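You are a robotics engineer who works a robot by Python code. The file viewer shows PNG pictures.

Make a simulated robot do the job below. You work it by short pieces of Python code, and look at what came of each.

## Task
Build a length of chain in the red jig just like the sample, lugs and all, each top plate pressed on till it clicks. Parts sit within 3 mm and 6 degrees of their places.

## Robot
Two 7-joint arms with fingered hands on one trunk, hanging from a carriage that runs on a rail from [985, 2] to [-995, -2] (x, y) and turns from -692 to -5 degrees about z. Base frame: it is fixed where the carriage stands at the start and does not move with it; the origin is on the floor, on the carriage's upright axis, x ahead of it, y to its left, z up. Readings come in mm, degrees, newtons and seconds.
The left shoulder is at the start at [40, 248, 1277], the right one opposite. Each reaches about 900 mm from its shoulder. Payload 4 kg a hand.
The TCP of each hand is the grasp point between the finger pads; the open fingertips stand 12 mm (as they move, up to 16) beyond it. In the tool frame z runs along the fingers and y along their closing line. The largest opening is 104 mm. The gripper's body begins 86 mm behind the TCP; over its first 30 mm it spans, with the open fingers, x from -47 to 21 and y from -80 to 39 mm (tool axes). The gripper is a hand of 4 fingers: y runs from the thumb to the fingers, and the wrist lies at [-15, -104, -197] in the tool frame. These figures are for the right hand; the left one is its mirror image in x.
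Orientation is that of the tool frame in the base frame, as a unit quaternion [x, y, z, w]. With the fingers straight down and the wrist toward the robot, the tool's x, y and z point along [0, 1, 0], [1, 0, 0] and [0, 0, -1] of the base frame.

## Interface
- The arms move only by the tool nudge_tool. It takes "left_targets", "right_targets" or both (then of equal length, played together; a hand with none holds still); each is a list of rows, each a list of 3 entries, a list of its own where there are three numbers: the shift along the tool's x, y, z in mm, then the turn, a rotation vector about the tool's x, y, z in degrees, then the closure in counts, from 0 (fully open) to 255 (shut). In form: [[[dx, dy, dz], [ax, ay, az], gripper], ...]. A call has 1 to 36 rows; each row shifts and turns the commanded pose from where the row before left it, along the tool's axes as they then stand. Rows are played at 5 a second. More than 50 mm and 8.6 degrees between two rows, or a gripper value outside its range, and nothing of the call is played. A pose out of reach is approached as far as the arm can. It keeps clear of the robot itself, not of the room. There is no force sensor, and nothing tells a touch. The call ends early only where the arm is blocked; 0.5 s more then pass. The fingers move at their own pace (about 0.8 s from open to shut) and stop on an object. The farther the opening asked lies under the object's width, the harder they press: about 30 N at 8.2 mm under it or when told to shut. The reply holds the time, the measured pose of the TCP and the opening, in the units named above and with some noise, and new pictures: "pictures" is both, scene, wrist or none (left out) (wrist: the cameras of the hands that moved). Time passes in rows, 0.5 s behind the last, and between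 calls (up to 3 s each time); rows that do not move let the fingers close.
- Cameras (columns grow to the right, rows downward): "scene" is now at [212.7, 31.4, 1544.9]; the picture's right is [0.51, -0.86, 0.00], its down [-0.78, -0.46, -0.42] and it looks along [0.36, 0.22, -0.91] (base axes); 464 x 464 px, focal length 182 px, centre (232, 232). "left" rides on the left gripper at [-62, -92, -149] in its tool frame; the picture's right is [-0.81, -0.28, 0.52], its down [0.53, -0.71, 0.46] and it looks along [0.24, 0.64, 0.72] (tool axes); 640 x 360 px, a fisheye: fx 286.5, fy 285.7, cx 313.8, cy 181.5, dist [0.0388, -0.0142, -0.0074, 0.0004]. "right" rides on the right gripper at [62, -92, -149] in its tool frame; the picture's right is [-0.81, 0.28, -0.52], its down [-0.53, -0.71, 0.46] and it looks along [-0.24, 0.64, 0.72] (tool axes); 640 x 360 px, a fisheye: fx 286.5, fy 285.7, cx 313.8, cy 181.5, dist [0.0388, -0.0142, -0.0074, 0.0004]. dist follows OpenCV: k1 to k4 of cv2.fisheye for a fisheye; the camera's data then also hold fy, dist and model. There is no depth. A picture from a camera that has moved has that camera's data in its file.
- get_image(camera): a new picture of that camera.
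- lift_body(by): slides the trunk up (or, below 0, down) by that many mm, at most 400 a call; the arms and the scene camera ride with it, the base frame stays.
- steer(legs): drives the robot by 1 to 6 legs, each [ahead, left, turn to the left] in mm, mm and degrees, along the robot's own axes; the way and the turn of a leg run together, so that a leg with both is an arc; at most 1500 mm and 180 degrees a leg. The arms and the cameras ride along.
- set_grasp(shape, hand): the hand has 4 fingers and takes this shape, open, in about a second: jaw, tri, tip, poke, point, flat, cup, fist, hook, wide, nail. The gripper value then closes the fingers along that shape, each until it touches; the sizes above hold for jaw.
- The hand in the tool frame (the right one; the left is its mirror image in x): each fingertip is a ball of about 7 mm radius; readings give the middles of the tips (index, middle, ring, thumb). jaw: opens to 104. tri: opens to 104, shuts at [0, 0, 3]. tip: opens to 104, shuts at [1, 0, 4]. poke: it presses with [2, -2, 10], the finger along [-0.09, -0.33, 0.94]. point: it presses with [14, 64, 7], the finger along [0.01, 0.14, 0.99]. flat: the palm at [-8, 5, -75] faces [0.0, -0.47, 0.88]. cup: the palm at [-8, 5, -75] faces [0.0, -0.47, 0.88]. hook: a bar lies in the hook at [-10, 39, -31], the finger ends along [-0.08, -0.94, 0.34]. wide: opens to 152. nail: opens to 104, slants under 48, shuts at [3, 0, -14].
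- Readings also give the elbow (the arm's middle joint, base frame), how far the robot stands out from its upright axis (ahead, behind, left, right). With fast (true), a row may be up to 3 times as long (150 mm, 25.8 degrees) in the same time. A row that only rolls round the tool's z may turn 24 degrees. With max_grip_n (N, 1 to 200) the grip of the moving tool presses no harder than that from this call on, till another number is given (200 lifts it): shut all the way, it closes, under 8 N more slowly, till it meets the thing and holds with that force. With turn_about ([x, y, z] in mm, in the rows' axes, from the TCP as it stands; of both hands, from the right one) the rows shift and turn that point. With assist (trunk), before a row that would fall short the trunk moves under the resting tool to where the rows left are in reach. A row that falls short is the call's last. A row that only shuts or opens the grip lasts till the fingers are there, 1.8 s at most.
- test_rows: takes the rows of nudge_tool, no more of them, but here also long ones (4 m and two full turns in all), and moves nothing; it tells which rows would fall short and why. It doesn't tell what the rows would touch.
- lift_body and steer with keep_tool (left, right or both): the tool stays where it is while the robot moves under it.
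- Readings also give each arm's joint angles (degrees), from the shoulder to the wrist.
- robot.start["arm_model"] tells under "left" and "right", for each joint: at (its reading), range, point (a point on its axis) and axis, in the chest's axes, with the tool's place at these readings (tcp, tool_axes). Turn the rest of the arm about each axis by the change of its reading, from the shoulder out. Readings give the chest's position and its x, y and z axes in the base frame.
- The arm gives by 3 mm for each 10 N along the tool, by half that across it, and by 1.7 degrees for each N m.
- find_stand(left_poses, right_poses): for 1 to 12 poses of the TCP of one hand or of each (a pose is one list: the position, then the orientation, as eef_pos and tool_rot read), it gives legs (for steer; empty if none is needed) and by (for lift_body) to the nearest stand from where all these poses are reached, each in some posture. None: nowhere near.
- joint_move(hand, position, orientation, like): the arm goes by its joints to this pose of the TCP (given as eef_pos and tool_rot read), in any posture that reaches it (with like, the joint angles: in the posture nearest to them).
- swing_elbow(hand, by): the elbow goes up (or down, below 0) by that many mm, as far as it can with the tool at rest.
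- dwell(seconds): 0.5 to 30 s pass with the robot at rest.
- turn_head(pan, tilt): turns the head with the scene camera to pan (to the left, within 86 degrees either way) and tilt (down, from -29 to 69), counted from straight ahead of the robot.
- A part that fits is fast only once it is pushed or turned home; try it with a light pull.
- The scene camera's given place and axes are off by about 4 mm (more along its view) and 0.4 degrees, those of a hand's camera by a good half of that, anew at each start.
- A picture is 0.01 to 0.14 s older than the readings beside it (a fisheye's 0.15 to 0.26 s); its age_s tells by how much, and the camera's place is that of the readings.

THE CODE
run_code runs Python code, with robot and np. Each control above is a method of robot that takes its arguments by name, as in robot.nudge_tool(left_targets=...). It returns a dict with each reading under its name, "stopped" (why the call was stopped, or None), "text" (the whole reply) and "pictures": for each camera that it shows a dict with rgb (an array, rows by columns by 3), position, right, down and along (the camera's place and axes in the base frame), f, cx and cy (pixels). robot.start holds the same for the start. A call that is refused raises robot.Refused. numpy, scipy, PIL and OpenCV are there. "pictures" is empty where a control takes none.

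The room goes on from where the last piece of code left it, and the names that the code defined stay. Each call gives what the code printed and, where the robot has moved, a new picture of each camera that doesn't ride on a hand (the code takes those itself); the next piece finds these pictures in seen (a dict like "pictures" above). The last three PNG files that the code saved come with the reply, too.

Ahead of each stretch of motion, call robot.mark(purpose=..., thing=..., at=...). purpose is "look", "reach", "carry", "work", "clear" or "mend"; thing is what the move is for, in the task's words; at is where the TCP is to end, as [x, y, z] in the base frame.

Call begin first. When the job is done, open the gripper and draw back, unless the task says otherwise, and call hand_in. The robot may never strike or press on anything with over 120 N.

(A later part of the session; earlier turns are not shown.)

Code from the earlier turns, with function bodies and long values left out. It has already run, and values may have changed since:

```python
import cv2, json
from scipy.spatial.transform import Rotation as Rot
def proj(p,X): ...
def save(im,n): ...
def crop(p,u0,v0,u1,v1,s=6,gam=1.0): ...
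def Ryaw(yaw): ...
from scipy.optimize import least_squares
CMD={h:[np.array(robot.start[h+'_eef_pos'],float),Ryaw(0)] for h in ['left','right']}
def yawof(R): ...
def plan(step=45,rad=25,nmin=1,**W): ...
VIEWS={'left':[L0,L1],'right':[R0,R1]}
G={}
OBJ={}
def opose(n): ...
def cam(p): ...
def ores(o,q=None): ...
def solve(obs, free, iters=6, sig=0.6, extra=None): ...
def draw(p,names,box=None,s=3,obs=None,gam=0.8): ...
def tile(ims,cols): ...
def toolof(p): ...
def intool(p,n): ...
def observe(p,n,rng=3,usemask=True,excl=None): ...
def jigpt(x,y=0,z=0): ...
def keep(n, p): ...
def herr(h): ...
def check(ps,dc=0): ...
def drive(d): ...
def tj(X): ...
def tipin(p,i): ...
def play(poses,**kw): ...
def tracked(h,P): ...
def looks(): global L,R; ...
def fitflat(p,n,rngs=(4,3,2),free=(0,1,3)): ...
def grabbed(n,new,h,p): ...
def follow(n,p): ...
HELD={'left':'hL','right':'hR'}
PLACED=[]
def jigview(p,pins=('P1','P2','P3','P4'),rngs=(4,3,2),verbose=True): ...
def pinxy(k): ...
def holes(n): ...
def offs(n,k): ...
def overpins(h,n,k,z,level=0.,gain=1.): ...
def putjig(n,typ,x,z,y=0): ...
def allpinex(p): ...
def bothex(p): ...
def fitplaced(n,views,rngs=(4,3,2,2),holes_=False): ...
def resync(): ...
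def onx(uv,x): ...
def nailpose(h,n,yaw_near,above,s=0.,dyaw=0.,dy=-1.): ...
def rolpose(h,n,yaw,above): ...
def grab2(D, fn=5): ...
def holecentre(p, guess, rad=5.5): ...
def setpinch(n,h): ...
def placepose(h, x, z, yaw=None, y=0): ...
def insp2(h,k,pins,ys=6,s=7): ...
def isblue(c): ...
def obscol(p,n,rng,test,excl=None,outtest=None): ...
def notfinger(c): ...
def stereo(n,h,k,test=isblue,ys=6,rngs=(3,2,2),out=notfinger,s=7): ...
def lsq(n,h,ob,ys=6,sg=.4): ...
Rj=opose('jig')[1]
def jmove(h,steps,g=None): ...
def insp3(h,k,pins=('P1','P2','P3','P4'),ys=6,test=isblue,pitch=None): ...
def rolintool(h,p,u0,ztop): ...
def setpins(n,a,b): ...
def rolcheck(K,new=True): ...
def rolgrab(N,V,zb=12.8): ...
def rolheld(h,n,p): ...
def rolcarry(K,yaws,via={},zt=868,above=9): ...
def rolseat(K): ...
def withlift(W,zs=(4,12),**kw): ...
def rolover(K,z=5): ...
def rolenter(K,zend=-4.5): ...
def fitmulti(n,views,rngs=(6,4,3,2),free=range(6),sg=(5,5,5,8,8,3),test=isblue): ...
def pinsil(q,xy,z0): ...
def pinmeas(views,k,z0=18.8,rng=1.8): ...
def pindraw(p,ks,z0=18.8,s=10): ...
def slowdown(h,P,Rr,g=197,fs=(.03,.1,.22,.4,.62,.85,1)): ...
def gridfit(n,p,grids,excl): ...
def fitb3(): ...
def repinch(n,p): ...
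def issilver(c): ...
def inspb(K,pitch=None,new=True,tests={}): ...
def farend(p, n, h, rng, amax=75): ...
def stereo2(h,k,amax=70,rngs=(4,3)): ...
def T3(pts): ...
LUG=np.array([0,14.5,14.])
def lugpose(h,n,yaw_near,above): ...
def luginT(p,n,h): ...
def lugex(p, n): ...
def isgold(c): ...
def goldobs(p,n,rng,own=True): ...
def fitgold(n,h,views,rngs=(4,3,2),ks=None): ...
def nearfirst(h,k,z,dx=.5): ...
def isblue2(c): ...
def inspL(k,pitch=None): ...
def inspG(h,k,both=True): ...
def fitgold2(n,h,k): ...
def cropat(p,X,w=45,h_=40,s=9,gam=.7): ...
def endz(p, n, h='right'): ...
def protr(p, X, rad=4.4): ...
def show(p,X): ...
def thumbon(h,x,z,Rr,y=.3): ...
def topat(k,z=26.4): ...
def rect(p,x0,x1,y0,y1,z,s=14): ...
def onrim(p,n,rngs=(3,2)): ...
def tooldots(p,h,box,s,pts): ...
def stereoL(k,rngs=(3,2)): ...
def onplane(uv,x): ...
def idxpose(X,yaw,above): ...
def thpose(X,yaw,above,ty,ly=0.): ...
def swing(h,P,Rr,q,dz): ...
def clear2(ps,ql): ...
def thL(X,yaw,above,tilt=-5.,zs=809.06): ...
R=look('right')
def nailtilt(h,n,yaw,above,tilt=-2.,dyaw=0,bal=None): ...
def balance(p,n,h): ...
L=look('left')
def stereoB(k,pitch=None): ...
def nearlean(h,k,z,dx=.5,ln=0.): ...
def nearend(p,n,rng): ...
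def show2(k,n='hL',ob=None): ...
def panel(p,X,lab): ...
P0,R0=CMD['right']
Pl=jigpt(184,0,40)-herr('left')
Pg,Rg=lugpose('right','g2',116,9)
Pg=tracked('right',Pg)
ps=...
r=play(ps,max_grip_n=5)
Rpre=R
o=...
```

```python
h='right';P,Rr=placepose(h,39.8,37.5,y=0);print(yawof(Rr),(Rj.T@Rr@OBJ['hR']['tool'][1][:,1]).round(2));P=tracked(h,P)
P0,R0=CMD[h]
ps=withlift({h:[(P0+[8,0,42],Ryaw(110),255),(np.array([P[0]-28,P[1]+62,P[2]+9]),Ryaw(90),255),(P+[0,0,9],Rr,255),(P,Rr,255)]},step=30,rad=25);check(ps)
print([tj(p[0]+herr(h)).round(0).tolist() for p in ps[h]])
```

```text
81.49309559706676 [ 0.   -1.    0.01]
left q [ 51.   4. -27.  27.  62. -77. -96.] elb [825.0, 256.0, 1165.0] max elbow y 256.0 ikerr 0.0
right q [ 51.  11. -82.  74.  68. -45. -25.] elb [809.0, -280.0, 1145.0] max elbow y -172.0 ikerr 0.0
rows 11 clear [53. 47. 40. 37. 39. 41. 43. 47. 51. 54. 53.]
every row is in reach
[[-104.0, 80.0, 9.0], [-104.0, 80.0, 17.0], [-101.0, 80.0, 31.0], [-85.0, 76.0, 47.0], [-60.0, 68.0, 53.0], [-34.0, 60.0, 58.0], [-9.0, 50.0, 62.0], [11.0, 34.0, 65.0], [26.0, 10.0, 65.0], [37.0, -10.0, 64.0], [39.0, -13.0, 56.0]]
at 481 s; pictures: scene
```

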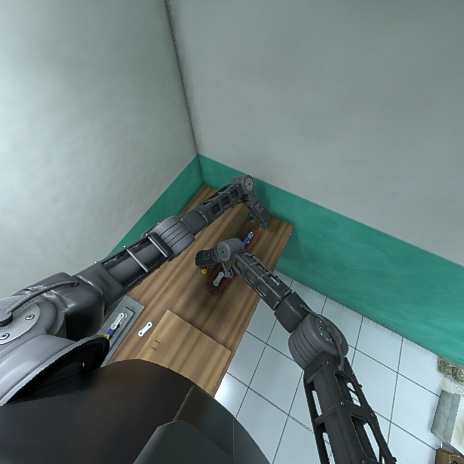

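```python
robot.mark(purpose='carry',thing='gold top plate',at=(P+herr(h)-[0,0,12]).round(0).tolist())
play(ps,max_grip_n=10);looks()
for p in(L,R): jigview(p,(),verbose=True)
follow('hR',R);ob=fitgold('hR','right',[R]);offs('hR',4);print(R['rd']['right_fingertips'])
show2(4,'hR',ob)
```

```text
right t 483.1 pos [991.9 117.3 871.2] err [ 7.33 -4.09  4.  ] yaw 82.1 rerr [ 0.33 -0.25  0.6 ] gap 0.0 elb [805.0, -279.1, 1149.5] q [52.3, 9.8, -82.7, 72.1, 71.5, -44.8, -28.8]
v_left157 [-0.5  -0.34  0.27 -0.01  0.04  0.06] sd [0.38 0.53 0.94] {'jig': (68, 0.08)}
v_right162 [-0.47  0.14  0.46  0.01  0.02  0.02] sd [0.39 0.49 0.47] {'jig': (68, 0.13)}
hR [991.61 129.12 852.07 175.55  -1.02   1.69] sd [0.38 0.75 0.68 2.07 2.1  1.59] [(29, 0.1)] lug at [-1.06 -1.65  4.45]
hR holes minus pin tips [ 3.71  0.5  10.93] [ 3.71  0.7  10.22]
[[9.7, 3.9, 3.3], [-8.5, 5.6, 4.5], [-24.8, -5.5, -64.5], [0.7, -8.9, 3.0]]
at 484 s; pictures: scene, a.png
```

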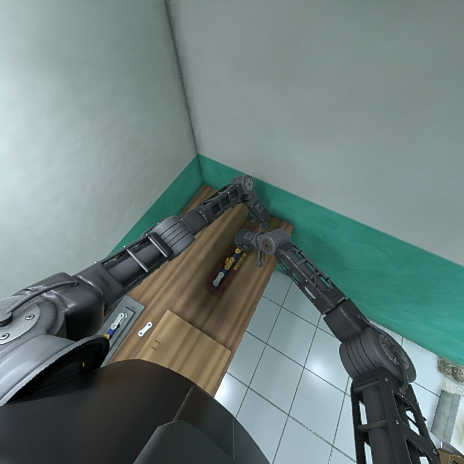

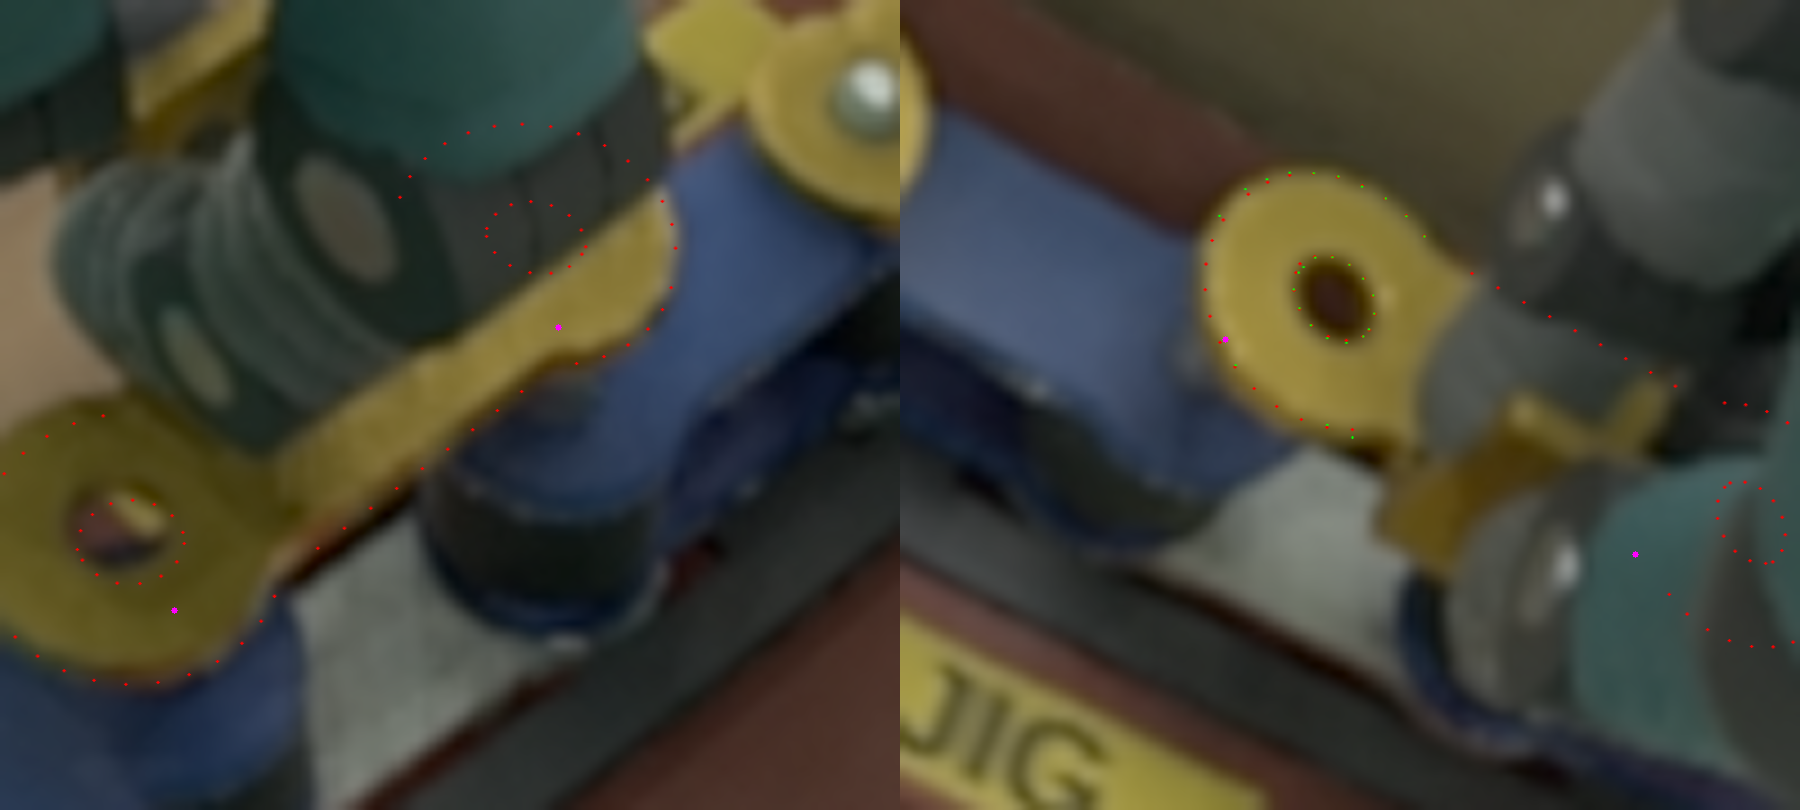

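```python
def goldfar(p,n,rng):
    C_,Ro=opose(n);sg=np.sign(Ro[:,0]@Rj[:,0]);sy=np.sign(Ro[:,1]@Rj[:,1])
    return observe(p,n,rng,False,lambda X,uv,T:~(((T==1)&(X[:,0]*sg>0))|((T==0)&((X[:,0]*sg>22)|((X[:,1]*sy>4)&(X[:,0]*sg>-26))))))
def stereoG(k,rngs=(4,3,2)):
    n='hR';follow(n,R);P_,Rt=toolof(R);c0,R0=OBJ[n]['tool'];Lp=c0+R0@LUG
    for rng in rngs:
        ob=[goldobs(R,n,min(rng,3)),goldfar(L,n,rng)];ob=[o for o in ob if o]
        def f(x):
            G[n][:]=x;C_,Ro=opose(n);return np.concatenate([ores(o)/.4 for o in ob]+[(Rt.T@(C_+Ro@LUG-P_)-Lp)/[1,1,1],np.degrees(Rot.from_matrix(Rt.T@Ro@R0.T).as_rotvec())/[3,3,4]])
        s=least_squares(f,G[n].copy(),loss='soft_l1',f_scale=1.,diff_step=1e-6);f(s.x)
    print(n,G[n],[(len(o['uv']),round(float(np.median(np.abs(ores(o)))),2)) for o in ob]);keep(n,R);offs(n,k);ims=[]
    for p,X_ in ((L,pinxy(k)*.3+pinxy(k+1)*.7),(R,pinxy(k)*.8+pinxy(k+1)*.2)):
        c=proj(cam(p),X_+[0,0,2]).round().astype(int);c=np.clip(c,[50,45],[590,315]);ims.append(draw(p,[n],[c[0]-50,c[1]-45,c[0]+50,c[1]+45],9,ob,.7))
        for kk in (k,k+1):
            u=proj(cam(p),pinxy(kk));cv2.circle(ims[-1],(int((u[0]-c[0]+50.5)*9),int((u[1]-c[1]+45.5)*9)),3,(255,0,255),-1)
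    save(tile(ims,2),'a.png');return ob
a=pinmeas([VIEWS['left'][154],VIEWS['right'][159],VIEWS['left'][147]],4,z0=22.5);b=pinmeas([VIEWS['left'][154],VIEWS['right'][159],VIEWS['left'][147]],5,z0=22.5)
ob=stereoG(4)
```

```text
pin 4 model [19.8 -0.1] seen [[19.8, -0.5], [21.4, 0.5], [20.2, -0.5], [20.0, -0.3]] [0.45, 0.5, 0.39]
pin 5 model [59.8  0.2] seen [[60.2, -0.6], [61.6, 0.2], [60.2, -1.0], [60.2, -0.6]] [0.43, 0.52, 0.39]
hR [991.21 127.95 852.41 174.08  -3.18   3.26] [(31, 0.12), (46, 0.65)]
hR holes minus pin tips [ 3.45 -0.19 12.02] [ 3.39 -1.01  9.81]
at 484 s; pictures: a.png
```

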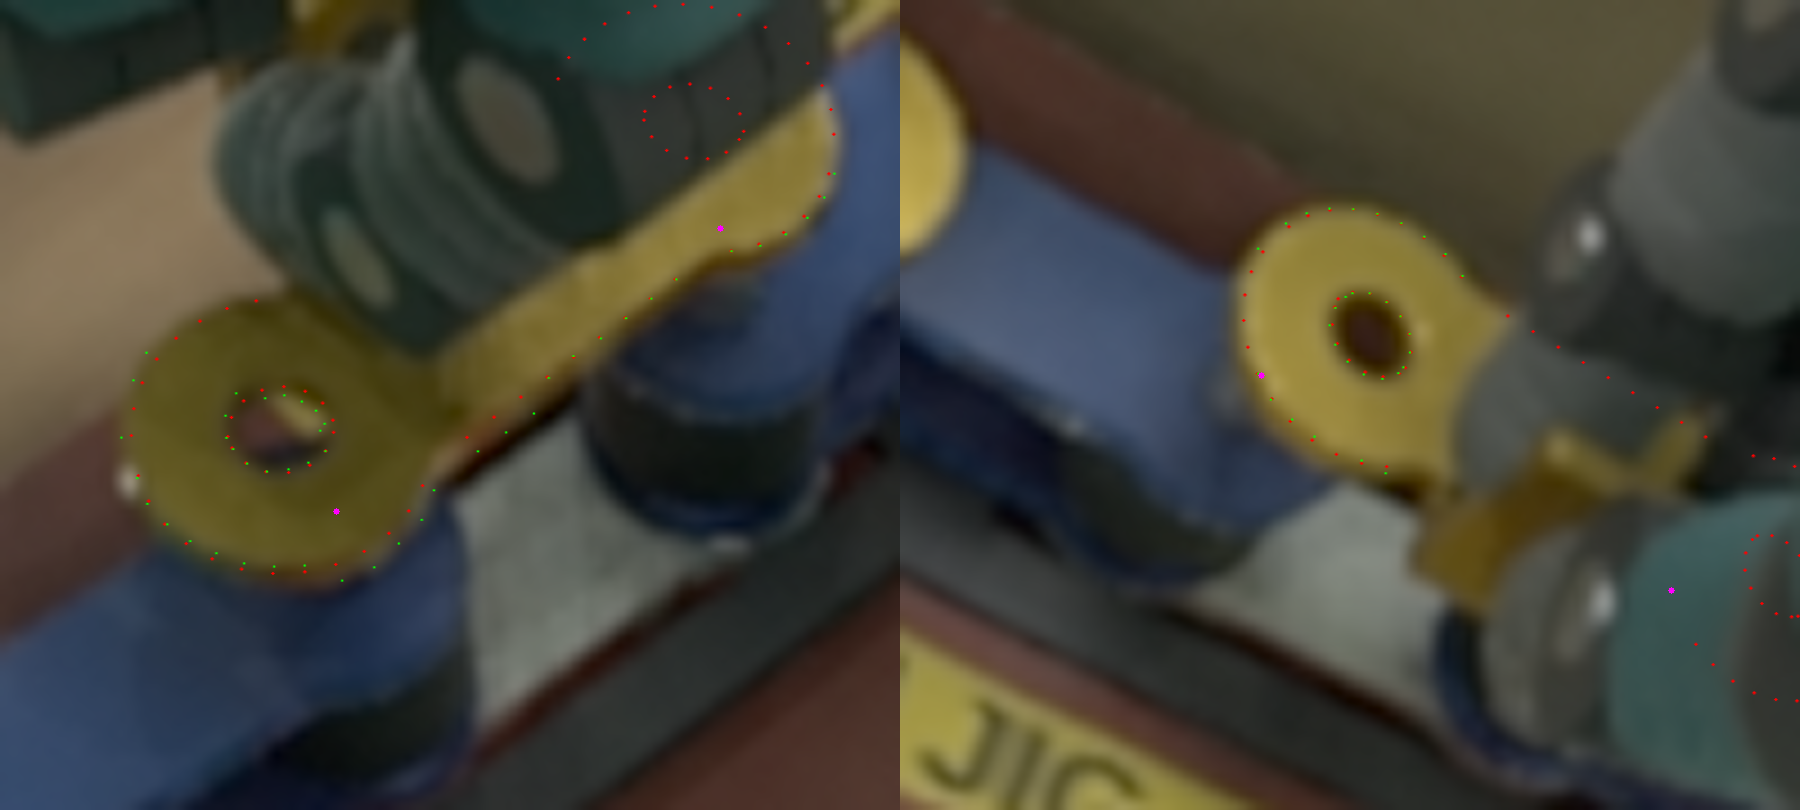

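```python
setpins('P3',(20.2,-.3),(60.2,-.4))
P,Rr=overpins('right','hR',4,2.8,level=.3);P0=CMD['right'][0];print(P-P0,np.degrees(Rot.from_matrix(Rr@CMD['right'][1].T).as_rotvec()))
play({'right':[(P0+(P-P0)*[.8,.8,.45],Rr,255),(P0+(P-P0)*[1,1,.85],Rr,255),(P,Rr,255)]},max_grip_n=10);looks()
for p in(L,R): jigview(p,(),verbose=False)
ob=stereoG(4)
```

```text
[-3.16  0.42 -8.22] [-0.08 -0.95  0.6 ]
right t 484.4 pos [985.9 118.2 862.6] err [ 4.5  -3.61  3.61] yaw 82.7 rerr [ 0.43 -0.45  0.57] gap 0.0 elb [804.4, -280.9, 1147.5] q [51.5, 9.9, -83.3, 72.4, 69.9, -43.5, -28.8]
hR [986.99 128.46 843.8  174.21  -3.77   3.56] [(31, 0.2), (46, 0.57)]
hR holes minus pin tips [-1.19  0.09  3.62] [-1.28 -0.24  0.99]
at 485 s; pictures: scene, a.png
```

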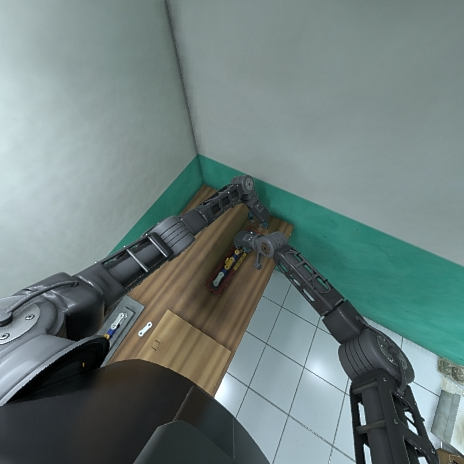

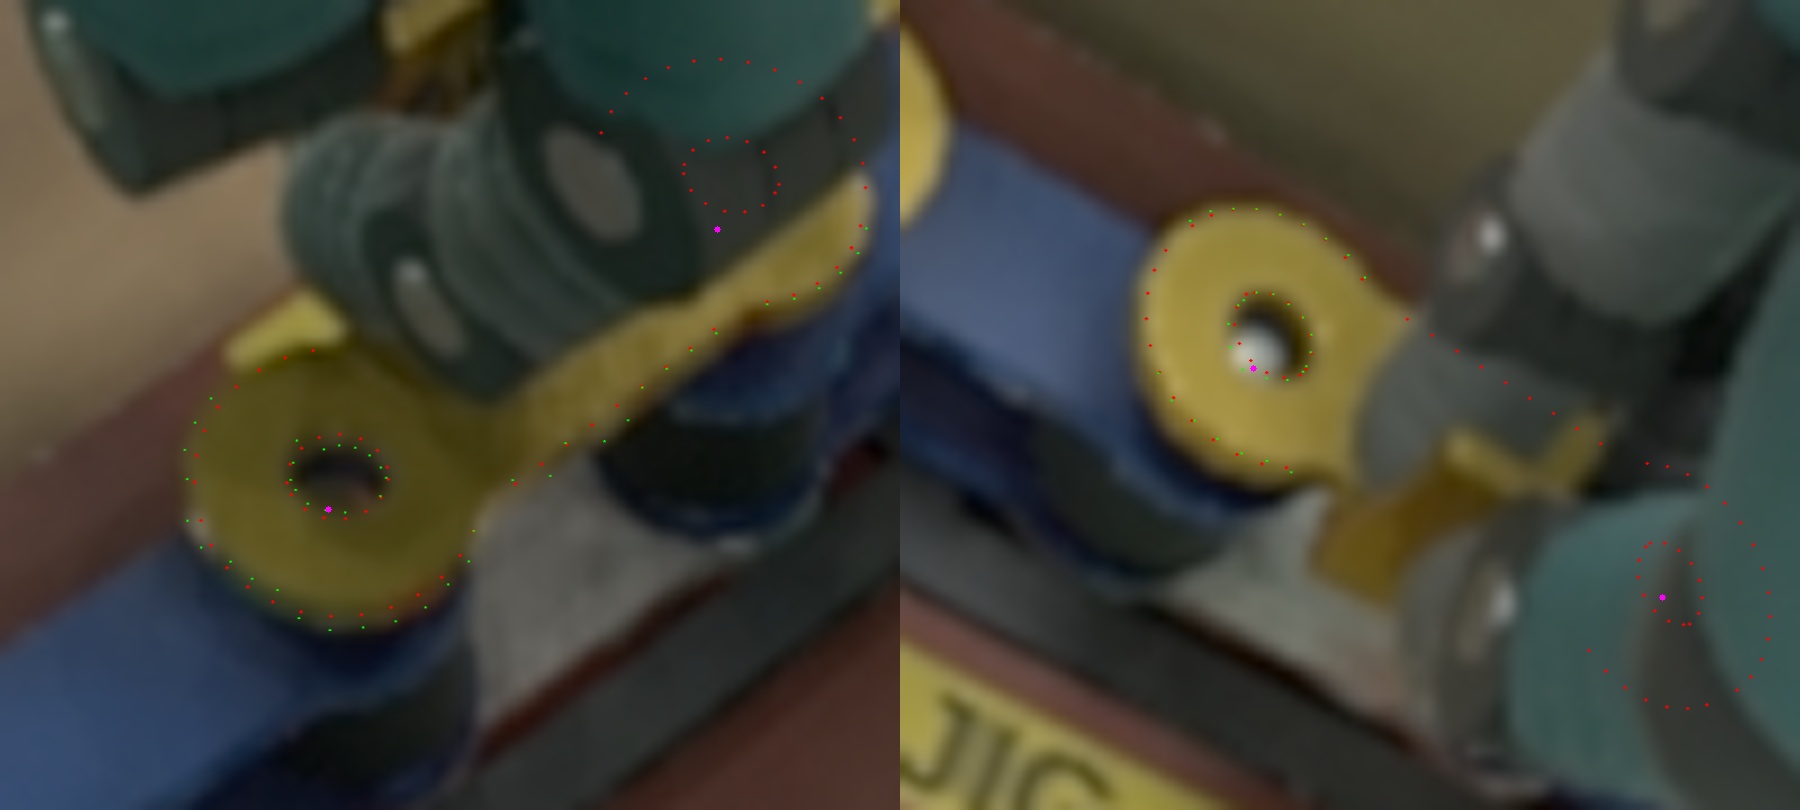

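```python
play({'right':jmove('right',[(.9,-.35,-1.5),(.9,-.35,-3.3),(.9,-.35,-5.0)])},max_grip_n=10);looks()
for p in(L,R): jigview(p,(),verbose=False)
ob=stereoG(4);print(herr('right'),R['rd']['right_fingertips'])
```

```text
right t 485.8 pos [986.7 118.  857.9] err [ 4.43 -3.38  3.91] yaw 82.7 rerr [ 0.55 -0.46  0.57] gap 0.0 elb [802.6, -280.8, 1148.4] q [51.2, 9.6, -83.2, 71.4, 70.3, -43.2, -29.8]
hR [988.85 128.53 840.29 174.79  -1.52   5.13] [(29, 0.37), (46, 0.37)]
hR holes minus pin tips [ 0.63  0.12 -0.67] [ 0.61  0.2  -1.73]
[ 4.72 -3.94  3.84] [[9.7, 3.9, 3.3], [-8.5, 5.6, 4.5], [-24.8, -5.5, -64.5], [0.7, -8.9, 3.0]]
at 486 s; pictures: scene, a.png
```

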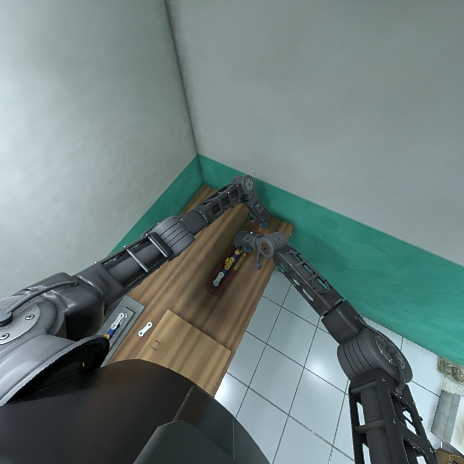

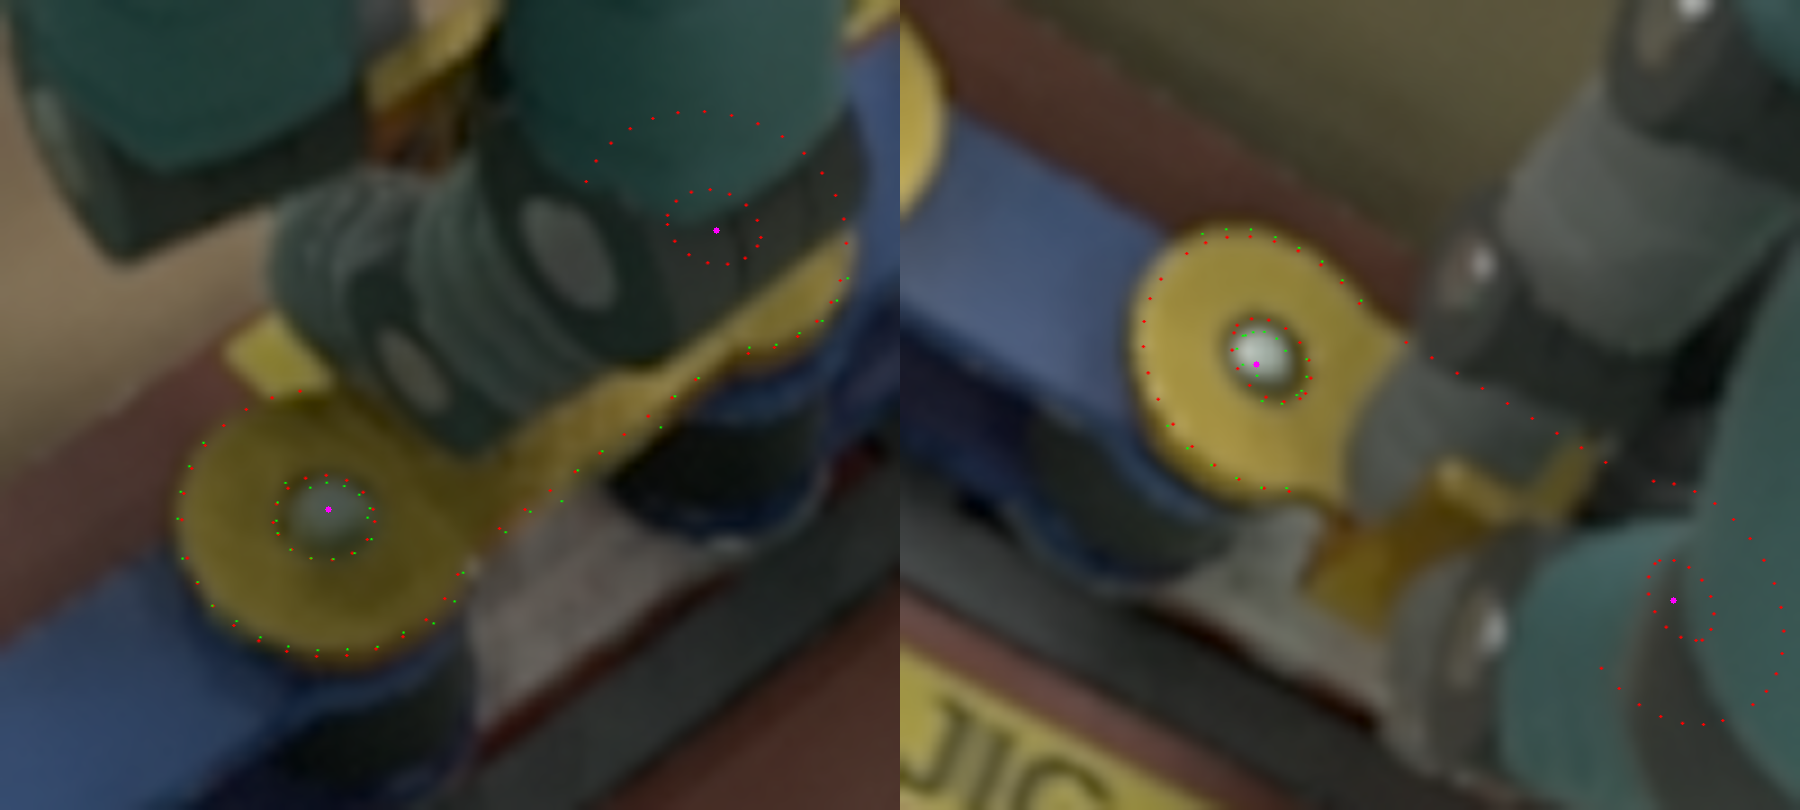

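```python
robot.mark(purpose='work',thing='gold top plate',at=(CMD[h][0]+herr(h)-[0,0,8]).round(0).tolist())
P0,R0=CMD[h]
play({h:[(P0-[0,0,1.3],R0,255),(P0-[0,0,1.3],R0,215),(P0-[0,0,2],R0,215)]},max_grip_n=30);HELD[h]=None;putjig('T3','lug',40.2,25.2,-.3);G['T3'][3]+=180;PLACED.append('T3');looks()
for p in(L,R): jigview(p,(),verbose=False)
print([tipin(R,i) for i in (0,1,3)],herr(h));R3a,L3a=R,L
def pair(k,ps_):
    return tile([cropat(p,pinxy(k)*w+pinxy(k+1)*(1-w),50,42,9) for p,w in ps_],2)
save(pair(4,[(L,.3),(R,.7)]),'a.png')
```

```text
right t 488.0 pos [988.3 116.8 856.1] err [ 6.03 -4.58  4.11] yaw 82.7 rerr [ 0.43 -0.45  0.57] gap 15.5 elb [801.2, -279.1, 1143.1] q [50.9, 9.4, -83.3, 70.8, 70.4, -42.9, -30.2]
[array([32.6 ,  1.74, 37.04]), array([50.78,  1.44, 38.1 ]), array([ 40.12, -28.97,  37.86])] [ 4.5  -4.55  2.77]
at 489 s; pictures: scene, a.png
```

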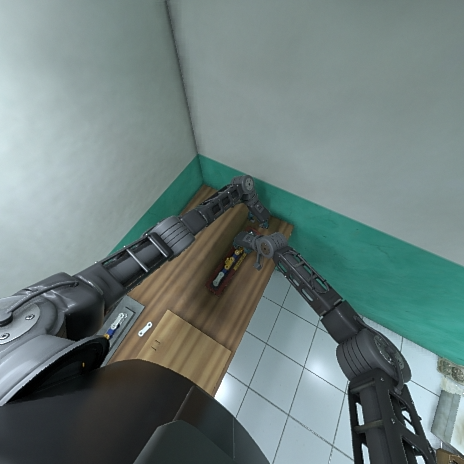

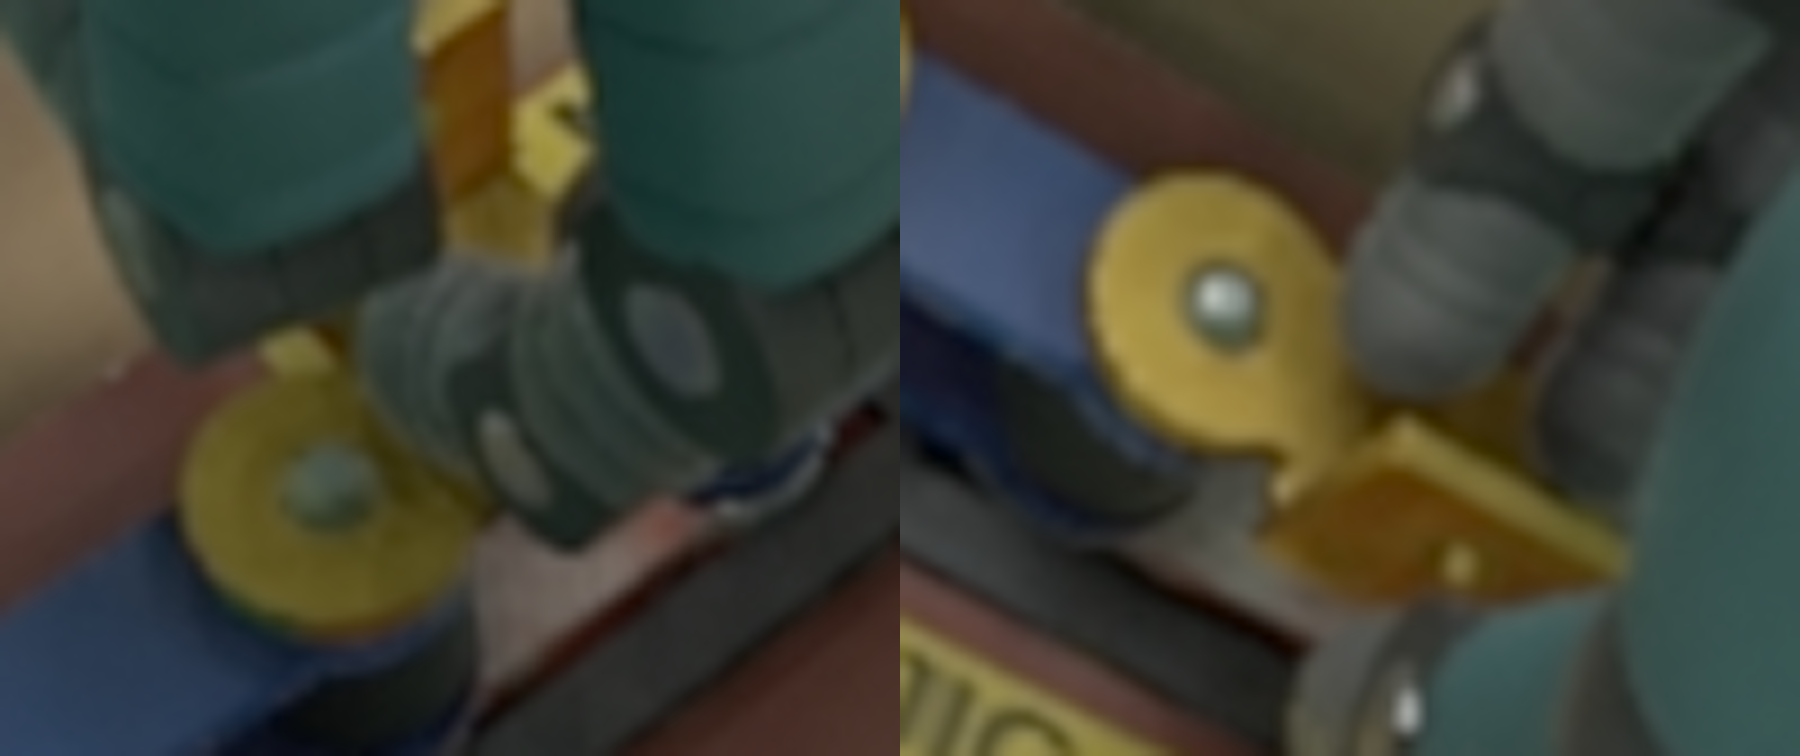

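```python
ps=jmove('right',[(-1.5,-1.6,-2.5),(-1.8,-1.8,-7),(-2.2,-1.8,-11.5),(-2.5,-1.8,-16),(-2.7,-1.8,-20),(-2.7,-1.8,-20)])
play({'right':ps},max_grip_n=40);looks()
for p in (L,R): jigview(p,(),verbose=False)
print([tipin(R,i) for i in (0,1,3)],R['rd']['right_fingertips'],herr(h));R3b,L3b=R,L
save(pair(4,[(L3a,.3),(R3a,.7),(L,.3),(R,.7)]),'a.png')
save(tile([panel(R3a,topat(4,27.6),'p4 loose'),panel(R,topat(4,26),'p4 pressed'),panel(L3a,topat(5,27.6),'p5 loose'),panel(L,topat(5,26),'p5 pressed'),panel(R,topat(3,26),'T2 p3')],5),'b.png')
```

```text
right t 490.2 pos [987.1 122.6 851.7] err [ 7.68  2.77 19.71] yaw 82.9 rerr [ 1.82 -0.32  0.81] gap 15.9 elb [801.7, -277.5, 1143.0] q [49.9, 9.0, -82.8, 69.9, 71.4, -41.6, -32.1]
[array([30.56,  3.57, 33.94]), array([48.11,  5.12, 34.65]), array([ 38.42, -25.03,  33.57])] [[8.9, 12.3, 3.4], [-8.6, 14.5, 3.1], [-24.4, -6.9, -55.4], [0.0, -16.0, 3.0]] [ 5.99  1.   18.89]
at 491 s; pictures: scene, a.png, b.png
```

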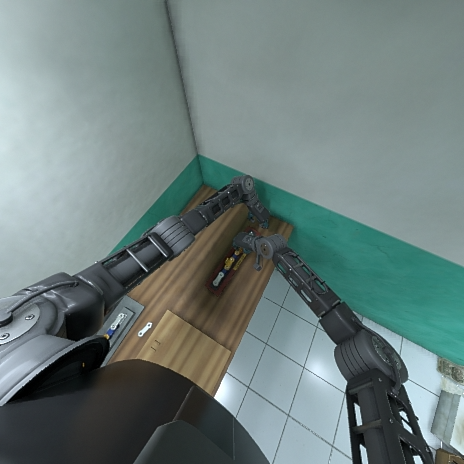

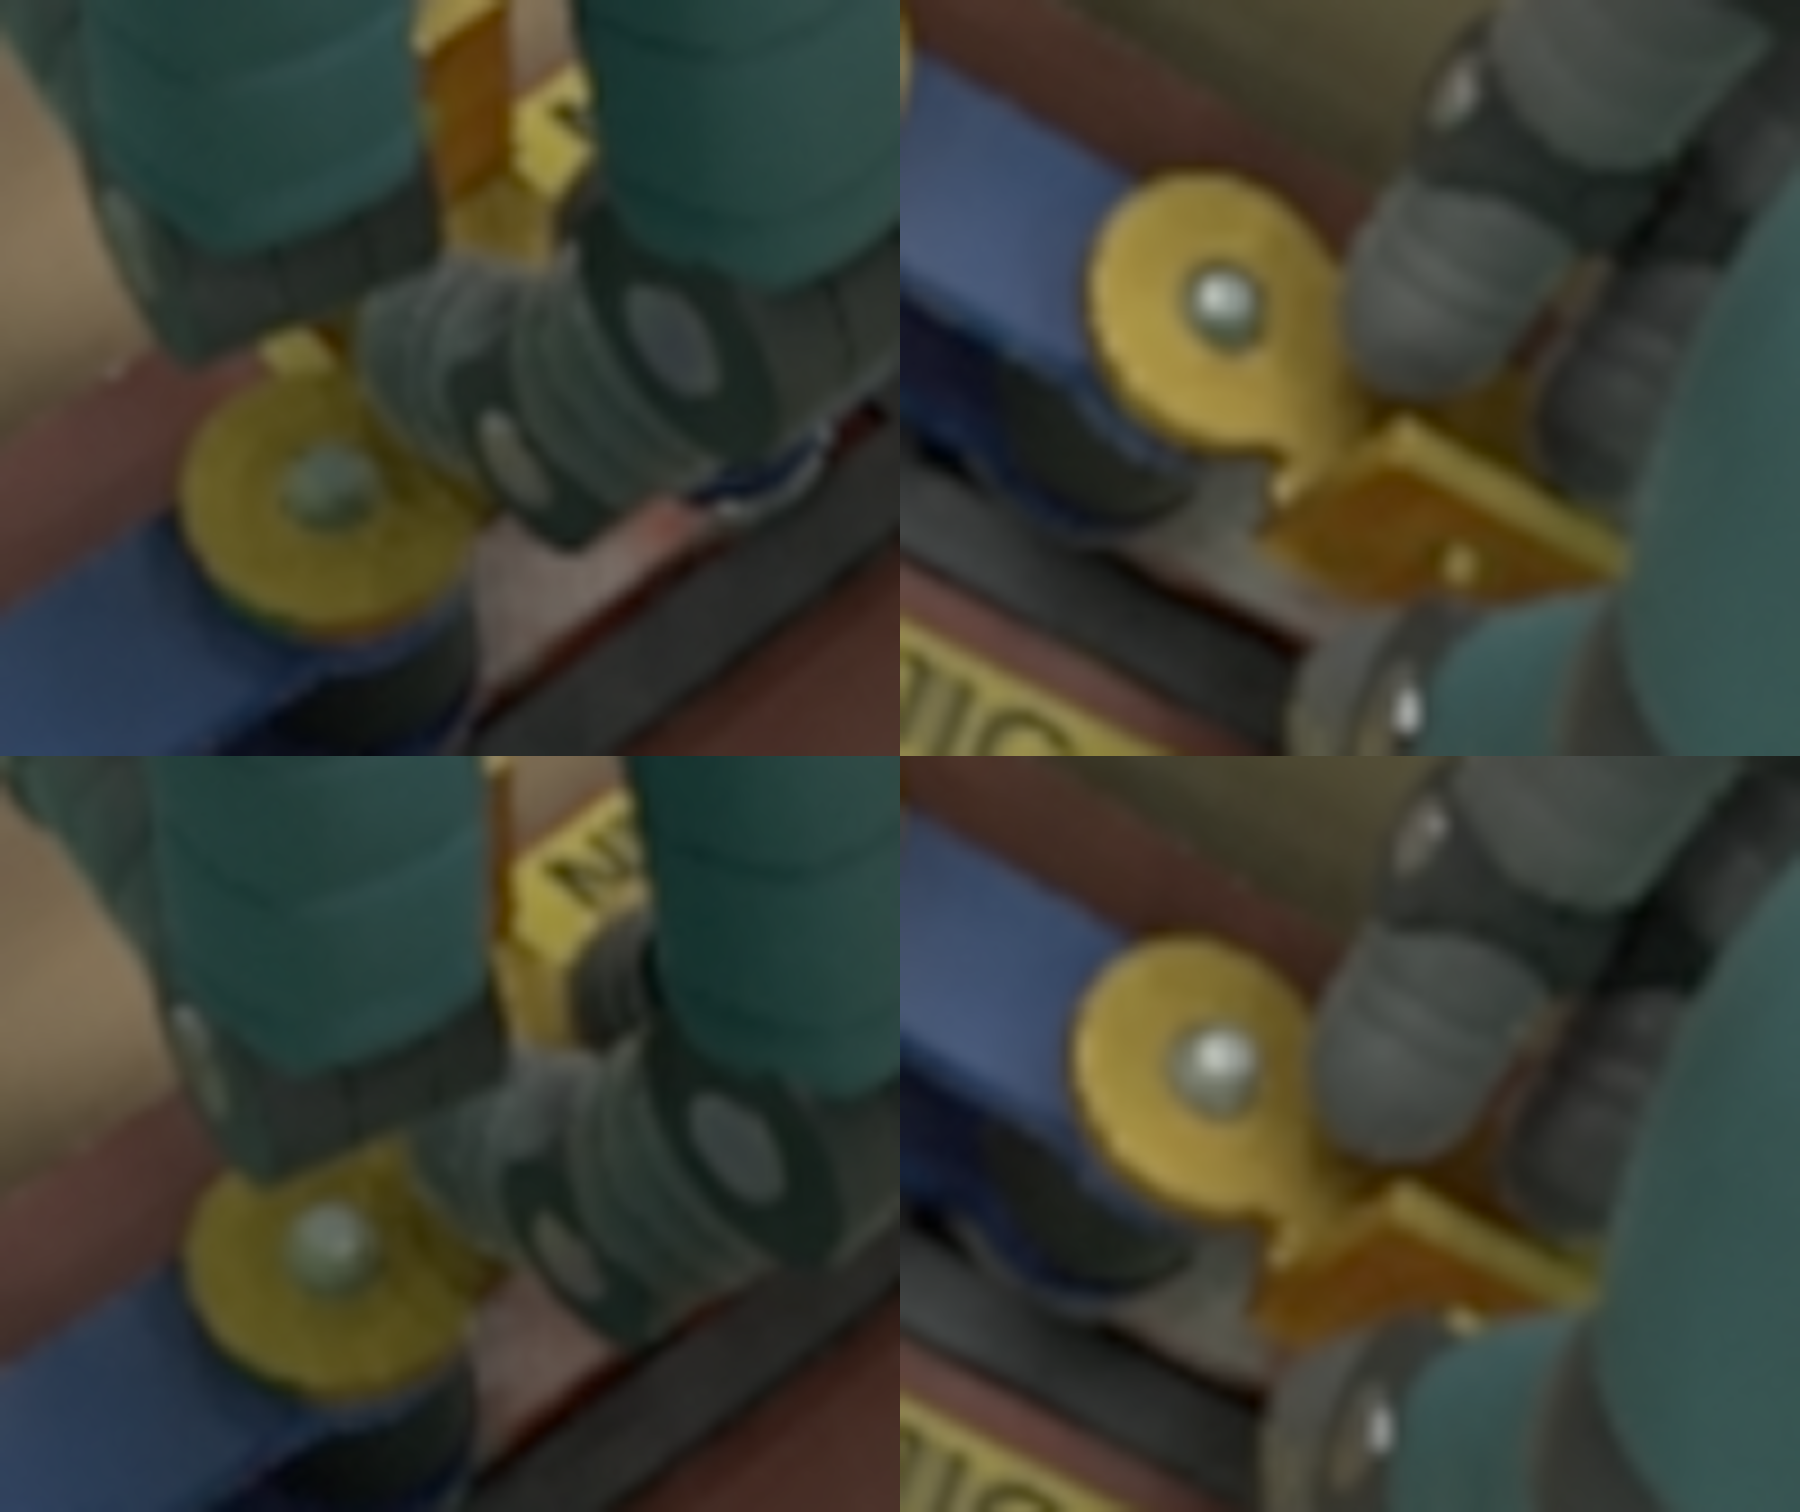

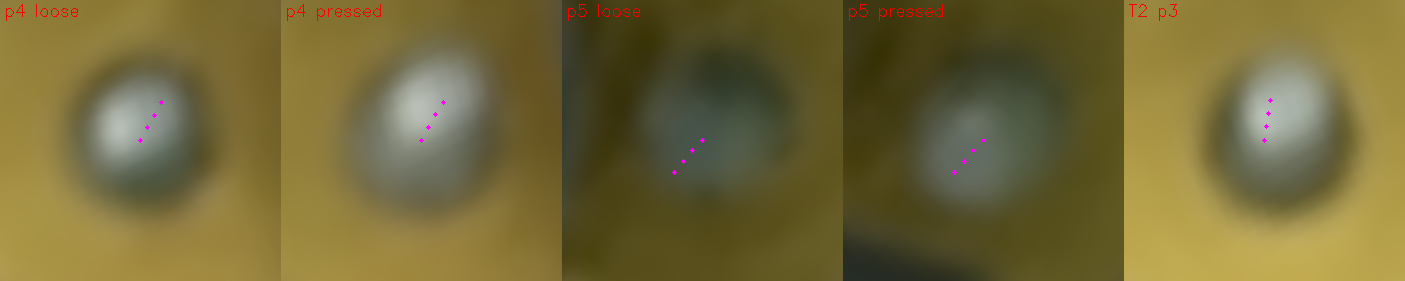

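```python
P0,R0=CMD[h]
rows=[((.4,.4,7),215),((.8,1.2,14),215),((1.2,1.8,19.3),215),((1.2,1.8,19.3),215),((1.2,1.8,19.3),255)]
play({h:[(P0+Rj@np.array(d,float),R0,g) for d,g in rows]},max_grip_n=6);looks();R3c,L3c=R,L
for p in (L,R): jigview(p,(),verbose=False)
print([tipin(R,i) for i in (0,1,3)],herr(h))
play({h:jmove(h,[(0,0,1.6),(0,0,3.3)],255)},max_grip_n=6);looks();R3d,L3d=R,L
for p in (L,R): jigview(p,(),verbose=False)
print([tipin(R,i) for i in (0,1,3)],herr(h))
c=proj(cam(L),jigpt(55,0,18)).round().astype(int)
save(tile([crop(p,c[0]-50,c[1]-40,c[0]+50,c[1]+40,9,.7) for p in (L3c,L3d)]+[cropat(p,jigpt(22,0,18),50,40,9) for p in (R3c,R3d)],2),'a.png')
save(tile([panel(R3c,topat(4,26),'p4 gripped'),panel(R3d,topat(4,28),'p4 pulled'),panel(L3c,topat(5,26),'p5 gripped'),panel(L3d,topat(5,28),'p5 pulled')],4),'b.png')
```

```text
right t 492.8 pos [986.6 116.8 853.5] err [ 5.83 -4.72  2.21] yaw 82.8 rerr [ 0.43 -0.45  0.68] gap 0.5 elb [801.0, -279.1, 1142.7] q [50.6, 9.6, -82.9, 71.3, 69.9, -43.1, -30.1]
[array([29.82, -7.87, 37.15]), array([48.57, -6.99, 37.04]), array([ 39.16, -22.15,  37.96])] [ 4.22 -5.78  3.29]
right t 494.0 pos [985.2 117.  857.1] err [ 4.43 -4.52  2.51] yaw 82.8 rerr [ 0.55 -0.46  0.68] gap 0.0 elb [801.3, -281.8, 1144.3] q [50.7, 9.8, -82.9, 71.8, 69.7, -43.3, -29.7]
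[array([31.05, -9.54, 40.24]), array([48.3 , -8.39, 40.48]), array([ 39.76, -19.48,  40.86])] [ 4.29 -5.39  2.56]
at 495 s; pictures: scene, a.png, b.png
```

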